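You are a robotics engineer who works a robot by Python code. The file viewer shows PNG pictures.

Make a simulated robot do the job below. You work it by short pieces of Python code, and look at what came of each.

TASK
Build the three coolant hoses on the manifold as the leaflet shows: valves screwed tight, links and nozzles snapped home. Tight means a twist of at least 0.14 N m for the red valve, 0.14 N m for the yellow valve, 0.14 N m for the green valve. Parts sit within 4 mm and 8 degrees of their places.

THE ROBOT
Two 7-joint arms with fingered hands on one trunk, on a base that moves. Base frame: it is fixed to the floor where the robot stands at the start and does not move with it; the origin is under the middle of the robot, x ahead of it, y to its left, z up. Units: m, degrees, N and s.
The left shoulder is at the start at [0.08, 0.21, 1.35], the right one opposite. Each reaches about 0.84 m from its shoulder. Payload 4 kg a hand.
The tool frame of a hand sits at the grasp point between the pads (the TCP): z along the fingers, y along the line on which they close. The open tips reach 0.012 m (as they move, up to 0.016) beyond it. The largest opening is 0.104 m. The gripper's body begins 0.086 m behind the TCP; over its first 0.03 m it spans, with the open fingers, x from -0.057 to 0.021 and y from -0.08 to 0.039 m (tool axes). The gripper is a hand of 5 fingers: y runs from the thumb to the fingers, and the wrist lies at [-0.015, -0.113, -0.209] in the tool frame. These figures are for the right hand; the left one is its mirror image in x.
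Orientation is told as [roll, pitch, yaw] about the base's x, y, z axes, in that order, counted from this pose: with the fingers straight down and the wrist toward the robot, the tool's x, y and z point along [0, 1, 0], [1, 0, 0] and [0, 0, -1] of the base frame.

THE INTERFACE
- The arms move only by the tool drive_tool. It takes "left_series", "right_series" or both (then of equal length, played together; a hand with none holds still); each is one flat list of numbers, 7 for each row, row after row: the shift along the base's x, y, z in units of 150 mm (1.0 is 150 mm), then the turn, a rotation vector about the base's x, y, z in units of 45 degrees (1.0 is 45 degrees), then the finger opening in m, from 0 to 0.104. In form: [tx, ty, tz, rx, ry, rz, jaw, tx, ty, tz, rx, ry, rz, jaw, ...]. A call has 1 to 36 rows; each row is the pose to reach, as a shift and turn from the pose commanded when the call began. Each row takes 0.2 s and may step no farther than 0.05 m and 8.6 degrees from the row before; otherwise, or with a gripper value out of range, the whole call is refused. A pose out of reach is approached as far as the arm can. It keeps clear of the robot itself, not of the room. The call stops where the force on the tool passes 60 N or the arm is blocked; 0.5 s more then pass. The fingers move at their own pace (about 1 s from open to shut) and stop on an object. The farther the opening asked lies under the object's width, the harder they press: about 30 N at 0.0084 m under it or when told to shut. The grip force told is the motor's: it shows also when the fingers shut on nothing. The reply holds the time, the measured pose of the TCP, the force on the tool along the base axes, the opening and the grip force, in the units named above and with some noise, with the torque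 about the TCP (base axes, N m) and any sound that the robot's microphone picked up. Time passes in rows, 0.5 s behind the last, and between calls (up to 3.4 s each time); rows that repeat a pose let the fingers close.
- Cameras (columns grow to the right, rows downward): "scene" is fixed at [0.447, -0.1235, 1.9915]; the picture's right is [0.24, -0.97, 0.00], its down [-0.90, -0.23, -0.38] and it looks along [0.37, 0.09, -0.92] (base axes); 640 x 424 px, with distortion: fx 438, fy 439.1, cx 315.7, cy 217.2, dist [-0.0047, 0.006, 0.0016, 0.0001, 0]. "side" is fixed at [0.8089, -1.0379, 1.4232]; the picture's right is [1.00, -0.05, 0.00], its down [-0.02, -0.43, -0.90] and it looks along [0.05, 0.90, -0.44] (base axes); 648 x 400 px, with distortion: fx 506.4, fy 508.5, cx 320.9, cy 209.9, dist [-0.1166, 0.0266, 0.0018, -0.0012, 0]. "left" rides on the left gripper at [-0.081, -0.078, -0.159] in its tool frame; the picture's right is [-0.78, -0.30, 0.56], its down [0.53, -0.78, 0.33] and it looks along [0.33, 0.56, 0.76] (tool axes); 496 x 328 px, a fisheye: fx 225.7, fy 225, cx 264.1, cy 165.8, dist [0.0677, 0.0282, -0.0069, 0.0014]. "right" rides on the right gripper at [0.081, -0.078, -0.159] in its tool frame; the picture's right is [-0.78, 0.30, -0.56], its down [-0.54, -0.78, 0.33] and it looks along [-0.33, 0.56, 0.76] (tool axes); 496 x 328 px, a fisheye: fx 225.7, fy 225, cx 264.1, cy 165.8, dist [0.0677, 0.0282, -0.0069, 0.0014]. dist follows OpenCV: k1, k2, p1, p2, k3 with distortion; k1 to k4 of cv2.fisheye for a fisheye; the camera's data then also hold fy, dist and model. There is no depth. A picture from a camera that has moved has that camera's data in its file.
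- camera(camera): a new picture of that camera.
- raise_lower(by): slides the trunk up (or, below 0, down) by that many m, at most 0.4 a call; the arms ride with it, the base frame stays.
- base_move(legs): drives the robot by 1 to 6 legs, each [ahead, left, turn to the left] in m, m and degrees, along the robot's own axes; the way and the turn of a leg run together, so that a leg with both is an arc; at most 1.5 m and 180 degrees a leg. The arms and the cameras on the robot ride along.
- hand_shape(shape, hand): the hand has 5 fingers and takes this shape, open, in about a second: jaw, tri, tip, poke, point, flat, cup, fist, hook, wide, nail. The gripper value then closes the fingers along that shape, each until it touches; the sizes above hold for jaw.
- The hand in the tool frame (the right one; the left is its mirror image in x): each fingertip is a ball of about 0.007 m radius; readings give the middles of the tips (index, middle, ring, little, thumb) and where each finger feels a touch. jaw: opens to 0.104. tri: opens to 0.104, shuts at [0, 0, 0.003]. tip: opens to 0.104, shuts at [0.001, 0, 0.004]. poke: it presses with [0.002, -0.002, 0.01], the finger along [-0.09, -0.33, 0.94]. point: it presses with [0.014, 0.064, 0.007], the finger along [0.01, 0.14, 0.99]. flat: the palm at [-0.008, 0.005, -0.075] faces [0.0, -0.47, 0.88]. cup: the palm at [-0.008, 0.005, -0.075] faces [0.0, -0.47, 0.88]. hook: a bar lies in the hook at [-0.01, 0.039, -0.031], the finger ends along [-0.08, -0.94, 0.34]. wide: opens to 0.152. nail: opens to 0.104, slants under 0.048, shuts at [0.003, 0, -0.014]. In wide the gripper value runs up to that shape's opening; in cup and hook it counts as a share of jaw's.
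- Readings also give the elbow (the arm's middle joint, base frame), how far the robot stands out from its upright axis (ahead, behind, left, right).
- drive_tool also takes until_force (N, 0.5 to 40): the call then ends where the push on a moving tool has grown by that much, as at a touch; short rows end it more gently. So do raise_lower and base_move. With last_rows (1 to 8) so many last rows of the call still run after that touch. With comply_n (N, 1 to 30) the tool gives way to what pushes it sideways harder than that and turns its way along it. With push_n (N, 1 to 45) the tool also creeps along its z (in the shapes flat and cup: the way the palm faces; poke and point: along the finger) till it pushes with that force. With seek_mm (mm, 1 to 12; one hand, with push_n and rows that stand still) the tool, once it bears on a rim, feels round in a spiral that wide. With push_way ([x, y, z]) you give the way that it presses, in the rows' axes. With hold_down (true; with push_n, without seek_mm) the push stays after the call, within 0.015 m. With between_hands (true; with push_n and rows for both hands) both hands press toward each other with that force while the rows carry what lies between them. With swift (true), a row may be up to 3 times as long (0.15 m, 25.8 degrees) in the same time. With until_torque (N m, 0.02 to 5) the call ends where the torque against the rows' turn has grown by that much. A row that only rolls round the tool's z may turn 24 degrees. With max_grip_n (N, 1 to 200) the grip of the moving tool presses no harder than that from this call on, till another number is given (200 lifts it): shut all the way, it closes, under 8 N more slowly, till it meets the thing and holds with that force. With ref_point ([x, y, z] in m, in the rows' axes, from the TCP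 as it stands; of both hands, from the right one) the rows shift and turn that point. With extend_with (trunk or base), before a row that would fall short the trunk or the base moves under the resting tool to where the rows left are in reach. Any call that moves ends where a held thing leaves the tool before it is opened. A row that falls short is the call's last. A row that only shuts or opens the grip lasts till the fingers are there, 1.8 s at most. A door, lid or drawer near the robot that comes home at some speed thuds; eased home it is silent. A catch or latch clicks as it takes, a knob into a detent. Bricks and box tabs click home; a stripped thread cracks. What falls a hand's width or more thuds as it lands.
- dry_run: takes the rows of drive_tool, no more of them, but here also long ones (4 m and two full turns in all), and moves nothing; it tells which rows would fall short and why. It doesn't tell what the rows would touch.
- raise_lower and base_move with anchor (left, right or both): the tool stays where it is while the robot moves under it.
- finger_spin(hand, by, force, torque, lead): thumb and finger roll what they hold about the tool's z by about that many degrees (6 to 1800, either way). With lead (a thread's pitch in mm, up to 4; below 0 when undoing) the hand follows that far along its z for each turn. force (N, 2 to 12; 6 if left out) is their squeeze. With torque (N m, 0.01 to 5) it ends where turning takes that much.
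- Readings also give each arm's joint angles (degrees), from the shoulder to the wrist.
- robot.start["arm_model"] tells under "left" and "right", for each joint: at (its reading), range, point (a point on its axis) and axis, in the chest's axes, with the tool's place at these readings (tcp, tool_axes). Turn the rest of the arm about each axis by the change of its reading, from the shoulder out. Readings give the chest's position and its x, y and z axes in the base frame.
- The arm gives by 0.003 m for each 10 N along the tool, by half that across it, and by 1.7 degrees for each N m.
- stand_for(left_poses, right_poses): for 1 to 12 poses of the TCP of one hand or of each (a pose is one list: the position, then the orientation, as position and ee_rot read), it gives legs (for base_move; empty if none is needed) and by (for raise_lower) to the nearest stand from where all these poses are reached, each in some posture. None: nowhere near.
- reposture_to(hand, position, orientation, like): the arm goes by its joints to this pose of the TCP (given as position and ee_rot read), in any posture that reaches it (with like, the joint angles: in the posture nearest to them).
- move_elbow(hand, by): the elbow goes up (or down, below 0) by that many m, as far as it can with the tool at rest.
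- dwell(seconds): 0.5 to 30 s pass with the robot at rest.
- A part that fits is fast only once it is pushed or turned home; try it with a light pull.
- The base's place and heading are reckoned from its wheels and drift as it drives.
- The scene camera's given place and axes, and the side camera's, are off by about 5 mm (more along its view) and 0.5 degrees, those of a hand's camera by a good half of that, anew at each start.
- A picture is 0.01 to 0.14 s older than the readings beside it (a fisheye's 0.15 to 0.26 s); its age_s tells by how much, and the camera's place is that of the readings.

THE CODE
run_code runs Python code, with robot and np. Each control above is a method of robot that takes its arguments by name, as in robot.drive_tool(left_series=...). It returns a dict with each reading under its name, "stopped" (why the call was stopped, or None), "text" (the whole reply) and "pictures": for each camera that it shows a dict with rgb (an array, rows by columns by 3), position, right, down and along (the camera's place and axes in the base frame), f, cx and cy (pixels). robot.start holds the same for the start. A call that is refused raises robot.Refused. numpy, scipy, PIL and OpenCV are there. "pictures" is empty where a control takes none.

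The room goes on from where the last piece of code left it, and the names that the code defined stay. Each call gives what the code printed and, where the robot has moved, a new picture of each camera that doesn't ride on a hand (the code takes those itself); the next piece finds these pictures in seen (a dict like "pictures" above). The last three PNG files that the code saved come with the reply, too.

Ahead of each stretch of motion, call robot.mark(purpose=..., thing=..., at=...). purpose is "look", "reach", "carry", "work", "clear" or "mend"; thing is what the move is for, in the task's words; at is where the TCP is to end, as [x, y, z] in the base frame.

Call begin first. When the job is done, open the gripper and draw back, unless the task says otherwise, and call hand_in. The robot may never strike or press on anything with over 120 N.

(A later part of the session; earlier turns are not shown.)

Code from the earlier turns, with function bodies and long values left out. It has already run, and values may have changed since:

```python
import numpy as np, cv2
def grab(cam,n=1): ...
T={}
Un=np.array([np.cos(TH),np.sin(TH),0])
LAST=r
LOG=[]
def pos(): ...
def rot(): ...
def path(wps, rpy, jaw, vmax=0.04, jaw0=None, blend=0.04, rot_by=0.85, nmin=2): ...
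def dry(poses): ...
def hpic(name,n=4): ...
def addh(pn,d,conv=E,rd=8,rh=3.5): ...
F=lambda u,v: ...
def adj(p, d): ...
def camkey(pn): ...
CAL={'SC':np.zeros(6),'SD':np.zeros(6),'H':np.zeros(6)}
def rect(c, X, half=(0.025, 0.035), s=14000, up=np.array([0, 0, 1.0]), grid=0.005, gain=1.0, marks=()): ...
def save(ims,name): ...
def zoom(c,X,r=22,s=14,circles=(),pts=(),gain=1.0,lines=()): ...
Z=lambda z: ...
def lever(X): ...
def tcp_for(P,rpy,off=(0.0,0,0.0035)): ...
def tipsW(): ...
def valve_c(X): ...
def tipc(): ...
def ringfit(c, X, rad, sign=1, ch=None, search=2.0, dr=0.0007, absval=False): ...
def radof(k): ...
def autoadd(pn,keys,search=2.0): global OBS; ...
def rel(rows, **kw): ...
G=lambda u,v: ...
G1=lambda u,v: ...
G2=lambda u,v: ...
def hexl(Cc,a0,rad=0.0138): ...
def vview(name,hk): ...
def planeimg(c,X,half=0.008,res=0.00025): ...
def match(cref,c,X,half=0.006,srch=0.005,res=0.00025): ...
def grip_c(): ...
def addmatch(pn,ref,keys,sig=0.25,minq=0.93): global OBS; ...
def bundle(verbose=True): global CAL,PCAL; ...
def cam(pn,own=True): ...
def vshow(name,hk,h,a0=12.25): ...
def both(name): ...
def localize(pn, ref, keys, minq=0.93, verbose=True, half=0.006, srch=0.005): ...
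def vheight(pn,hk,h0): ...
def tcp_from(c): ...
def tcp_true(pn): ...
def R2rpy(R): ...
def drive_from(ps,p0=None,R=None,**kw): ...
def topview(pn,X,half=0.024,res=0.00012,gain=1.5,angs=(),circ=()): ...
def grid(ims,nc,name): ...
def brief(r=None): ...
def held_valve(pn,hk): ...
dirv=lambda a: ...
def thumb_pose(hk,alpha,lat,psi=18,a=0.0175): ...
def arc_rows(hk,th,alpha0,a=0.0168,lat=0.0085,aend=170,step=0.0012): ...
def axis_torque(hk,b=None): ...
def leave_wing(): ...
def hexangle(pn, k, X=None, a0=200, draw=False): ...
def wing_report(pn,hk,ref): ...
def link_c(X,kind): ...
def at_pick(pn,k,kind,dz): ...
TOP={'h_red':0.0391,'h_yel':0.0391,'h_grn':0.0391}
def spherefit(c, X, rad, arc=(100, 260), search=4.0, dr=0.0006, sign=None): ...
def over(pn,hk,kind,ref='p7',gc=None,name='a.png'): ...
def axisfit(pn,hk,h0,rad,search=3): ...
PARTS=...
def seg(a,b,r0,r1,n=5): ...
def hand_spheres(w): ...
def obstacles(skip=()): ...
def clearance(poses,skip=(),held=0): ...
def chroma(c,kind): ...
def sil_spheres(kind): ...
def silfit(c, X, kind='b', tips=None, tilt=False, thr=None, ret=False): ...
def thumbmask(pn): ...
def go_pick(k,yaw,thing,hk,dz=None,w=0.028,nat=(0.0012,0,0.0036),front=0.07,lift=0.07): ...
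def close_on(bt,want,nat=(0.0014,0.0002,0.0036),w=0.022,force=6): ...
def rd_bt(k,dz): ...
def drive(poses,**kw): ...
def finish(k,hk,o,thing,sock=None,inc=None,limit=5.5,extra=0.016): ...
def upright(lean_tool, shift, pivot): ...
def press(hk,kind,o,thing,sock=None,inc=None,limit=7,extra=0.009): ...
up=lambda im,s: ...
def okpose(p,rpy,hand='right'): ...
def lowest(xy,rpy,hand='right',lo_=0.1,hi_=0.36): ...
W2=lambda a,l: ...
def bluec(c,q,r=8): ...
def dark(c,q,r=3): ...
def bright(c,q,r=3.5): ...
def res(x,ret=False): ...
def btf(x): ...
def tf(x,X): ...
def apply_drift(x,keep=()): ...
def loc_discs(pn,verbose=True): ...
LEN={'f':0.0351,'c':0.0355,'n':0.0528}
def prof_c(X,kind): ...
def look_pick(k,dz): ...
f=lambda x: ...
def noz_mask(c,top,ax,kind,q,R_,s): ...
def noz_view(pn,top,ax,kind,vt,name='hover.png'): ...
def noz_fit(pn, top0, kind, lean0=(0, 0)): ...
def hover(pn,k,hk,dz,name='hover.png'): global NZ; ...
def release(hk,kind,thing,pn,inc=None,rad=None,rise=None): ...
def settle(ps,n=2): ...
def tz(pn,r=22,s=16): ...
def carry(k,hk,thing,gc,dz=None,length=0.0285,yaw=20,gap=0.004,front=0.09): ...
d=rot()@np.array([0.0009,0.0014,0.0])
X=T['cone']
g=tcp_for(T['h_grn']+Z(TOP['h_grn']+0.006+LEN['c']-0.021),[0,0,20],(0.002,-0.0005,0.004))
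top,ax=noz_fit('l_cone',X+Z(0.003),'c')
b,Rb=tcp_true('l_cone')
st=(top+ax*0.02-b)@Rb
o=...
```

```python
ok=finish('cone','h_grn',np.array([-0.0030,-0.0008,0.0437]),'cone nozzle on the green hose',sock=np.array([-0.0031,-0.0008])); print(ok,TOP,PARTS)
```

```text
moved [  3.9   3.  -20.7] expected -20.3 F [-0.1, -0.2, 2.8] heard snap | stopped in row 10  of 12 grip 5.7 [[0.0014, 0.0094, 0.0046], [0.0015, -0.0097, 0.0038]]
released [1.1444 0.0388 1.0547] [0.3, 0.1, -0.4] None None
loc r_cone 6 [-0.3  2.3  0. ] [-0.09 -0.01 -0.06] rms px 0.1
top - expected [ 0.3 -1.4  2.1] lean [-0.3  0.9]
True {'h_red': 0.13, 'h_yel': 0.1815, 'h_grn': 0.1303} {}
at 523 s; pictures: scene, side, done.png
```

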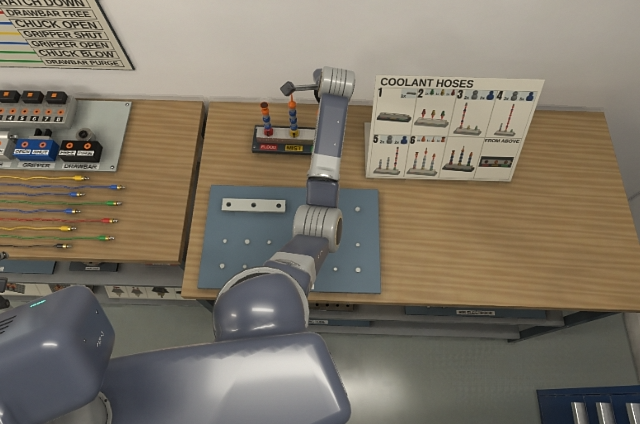

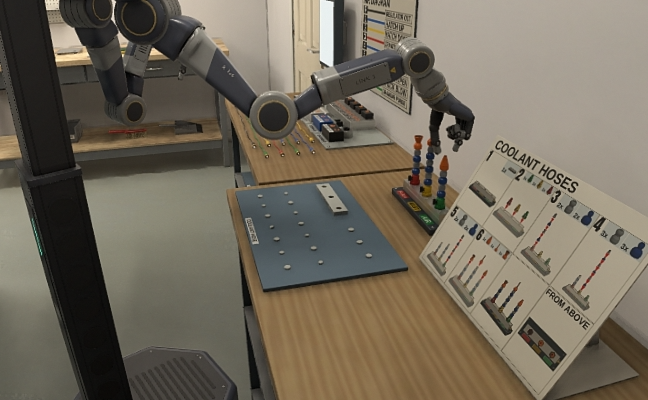

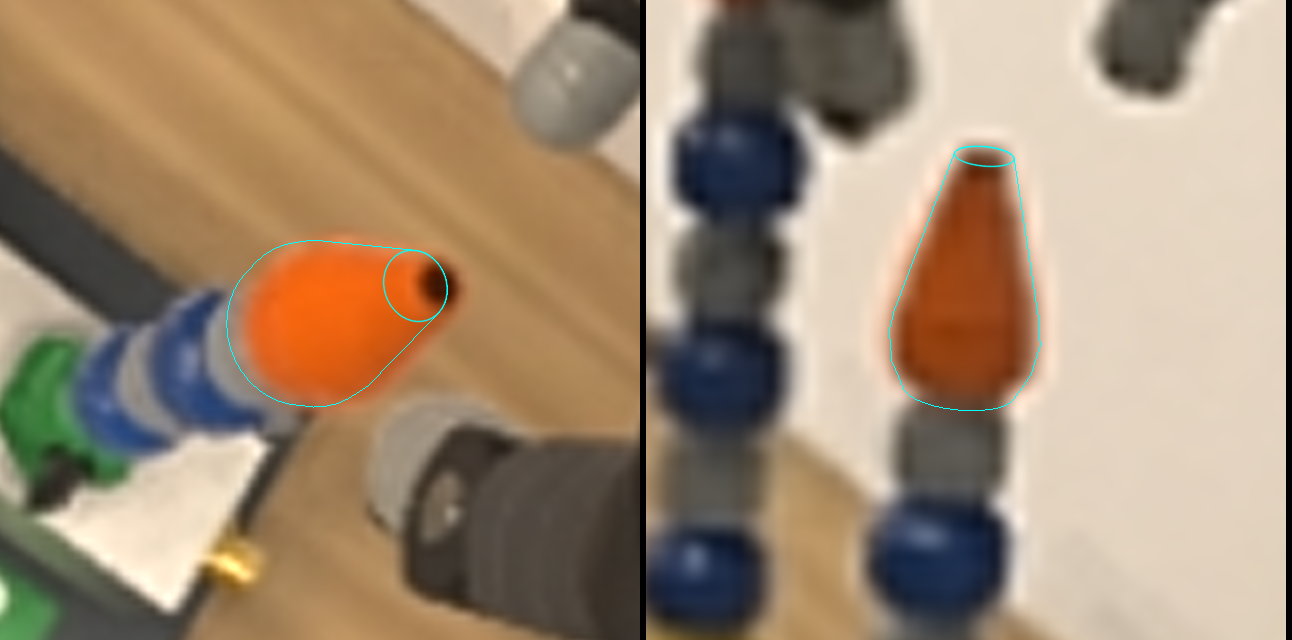

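```python
p0=pos(); tgt=np.array([0.84,-0.03,1.12])
ps=path([p0+Z(0.03)-Un*0.004,p0+Z(0.045)-Un*0.09,tgt],[0,0,25],0.07,vmax=0.045,blend=0.04)
ps=[(p,R,min(0.07,0.035+0.012*i)) for i,(p,R,w) in enumerate(ps)]
cl=clearance(ps); print(len(ps),cl); t=dry(ps); assert t.startswith('every') and cl[0]>0.006,t
robot.mark(purpose="clear",thing="finished coolant hoses",at=[float(x) for x in tgt])
r=drive(ps); brief(); print(r.get('heard'))
hp=hpic('final',12); sd=grab('side',24); sc=grab('scene',12)
cs=adj(sd,CAL['SD']); ch_=cam('final'); mid=T['h_yel']+Z(0.075)
L=[np.array([T[h],T[h]+Z(TOP[h])]) for h in TOP]
save([zoom(cs,mid,r=50,s=8,gain=1.3),zoom(cs,mid,r=50,s=8,gain=1.3,lines=L)],'a.png')
save([zoom(ch_,mid,r=75,s=6,gain=1.4),zoom(adj(sc,CAL['SC']),mid,r=56,s=8,gain=1.2)],'b.png')
```

```text
10 (0.016, 'h_grn', 0)
525.1 [0.8385, -0.0297, 1.1227] [-0.2, 0.3, 25.4] F [0.0, 0.6, 0.2] None M [0.02, 0.0, -0.02] w 0.0692 g 0.2 
   tips [[-0.001, 0.041, 0.0043], [-0.0091, -0.0038, -0.0476], [0.0006, -0.0429, 0.0023]] 
   touch None None []
None
at 525 s; pictures: scene, side, a.png, b.png
```

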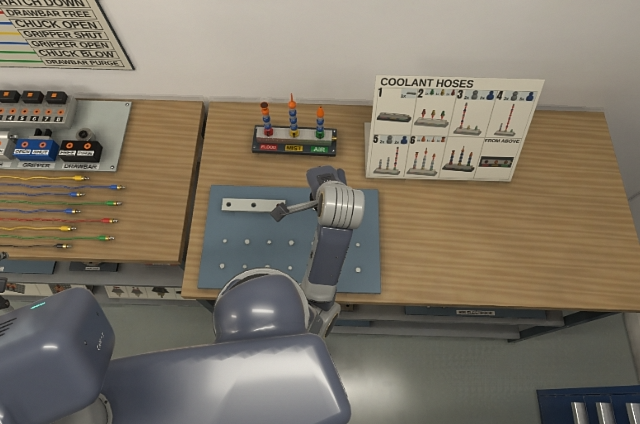

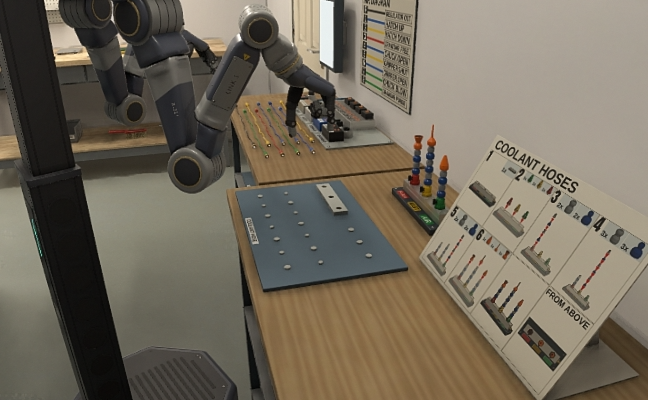

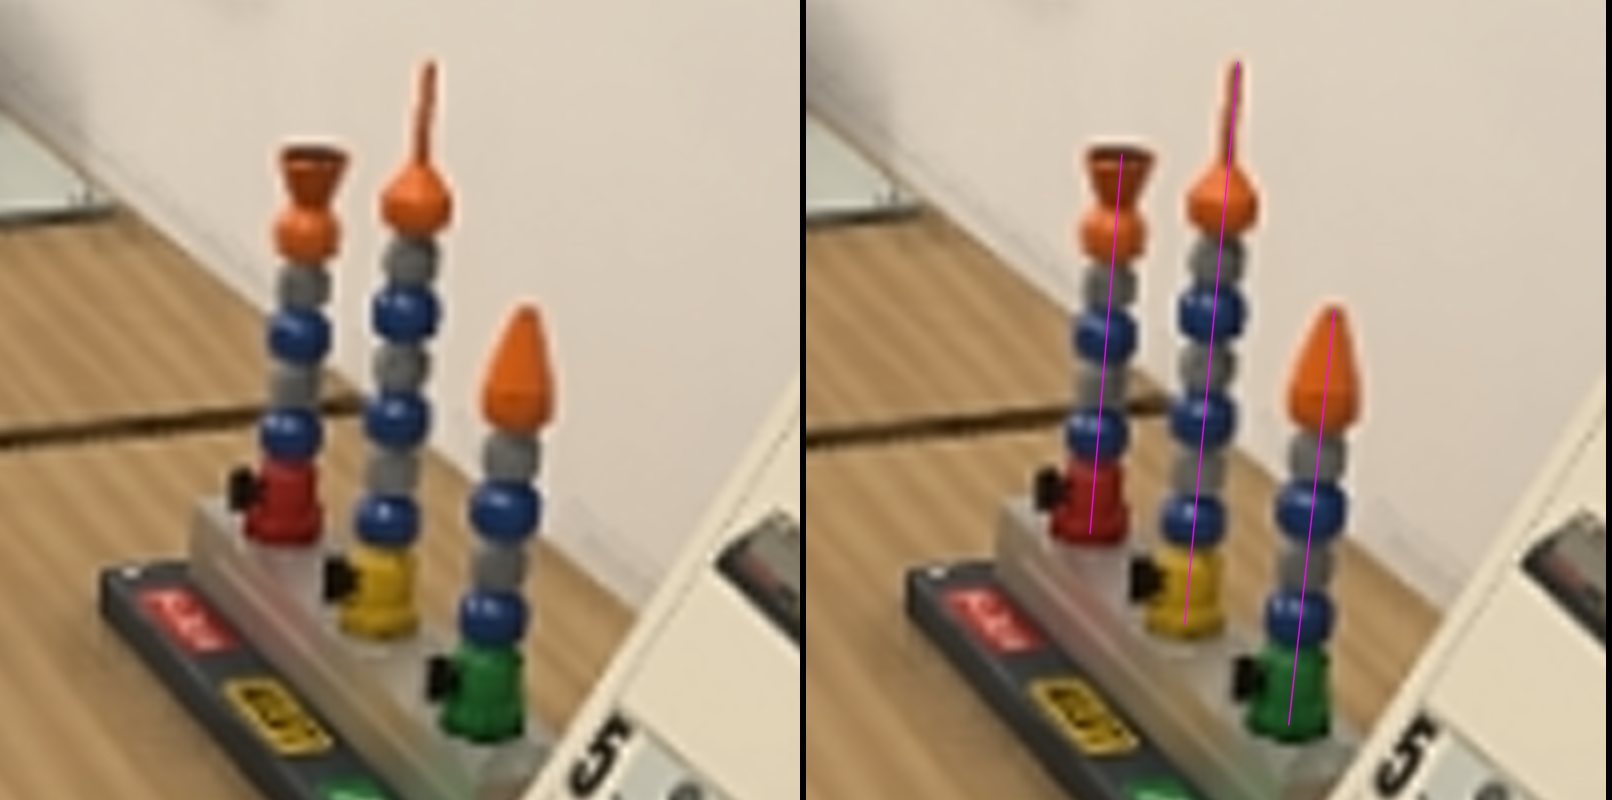

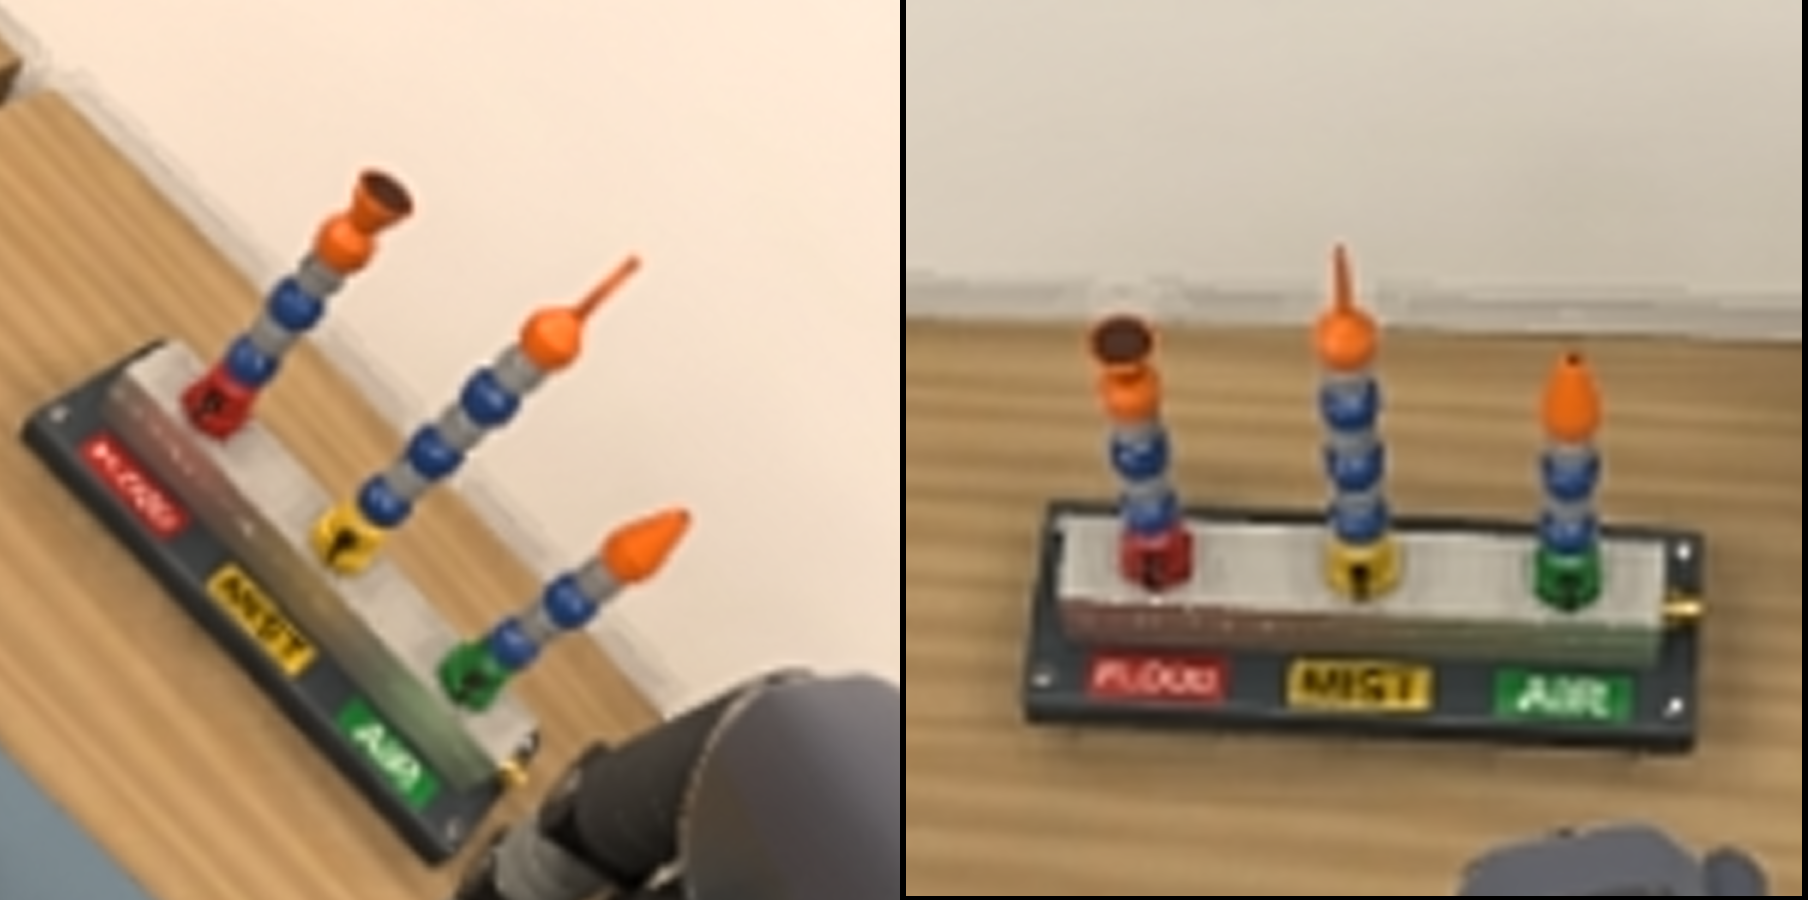

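```python
H=[(l['time'],l.get('heard')) for l in LOG if l.get('heard')]; print(H, sum('snap' in str(h) for t,h in H))
print('largest force read',max(np.linalg.norm(l['right_force']) for l in LOG))
print([(l['time'],l['stopped'][:70]) for l in LOG if l.get('stopped') and 'snap' not in str(l.get('heard'))])
```

```text
[(274.6, 'snap'), (286.6, 'snap'), (300.7, 'snap'), (316.1, 'snap'), (330.4, 'snap'), (340.6, 'snap'), (354.4, 'snap'), (365.7, 'snap'), (374.6, 'thud'), (409.0, 'snap'), (422.4, 'snap'), (435.0, 'snap'), (448.0, 'snap'), (459.6, 'snap'), (472.9, 'snap'), (484.7, 'snap'), (504.3, 'snap'), (520.5, 'snap')] 17
largest force read 17.114029332684925
[(14.5, 'stopped in row 5 (right hand): the force on the tool changed by as muc'), (139.4, 'stopped in row 3 (right hand): the torque grew by the amount asked; th'), (153.5, 'stopped in row 5 (right hand): the force on the tool changed by as muc'), (193.4, 'the twist at the wrist rose to the torque asked for'), (199.4, 'stopped in row 16 (right hand): the force on the tool changed by as mu'), (212.1, 'stopped in row 6 (right hand): the force on the tool changed by as muc'), (246.2, 'the twist at the wrist rose to the torque asked for'), (251.2, 'stopped in row 14 (right hand): the force on the tool changed by as mu'), (374.6, 'stopped in row 3 (right hand): the held thing left the tool; the comma')]
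at 525 s; pictures: none, as the robot has not moved
```

Request:
hand_in()

```text
Handed in.
```

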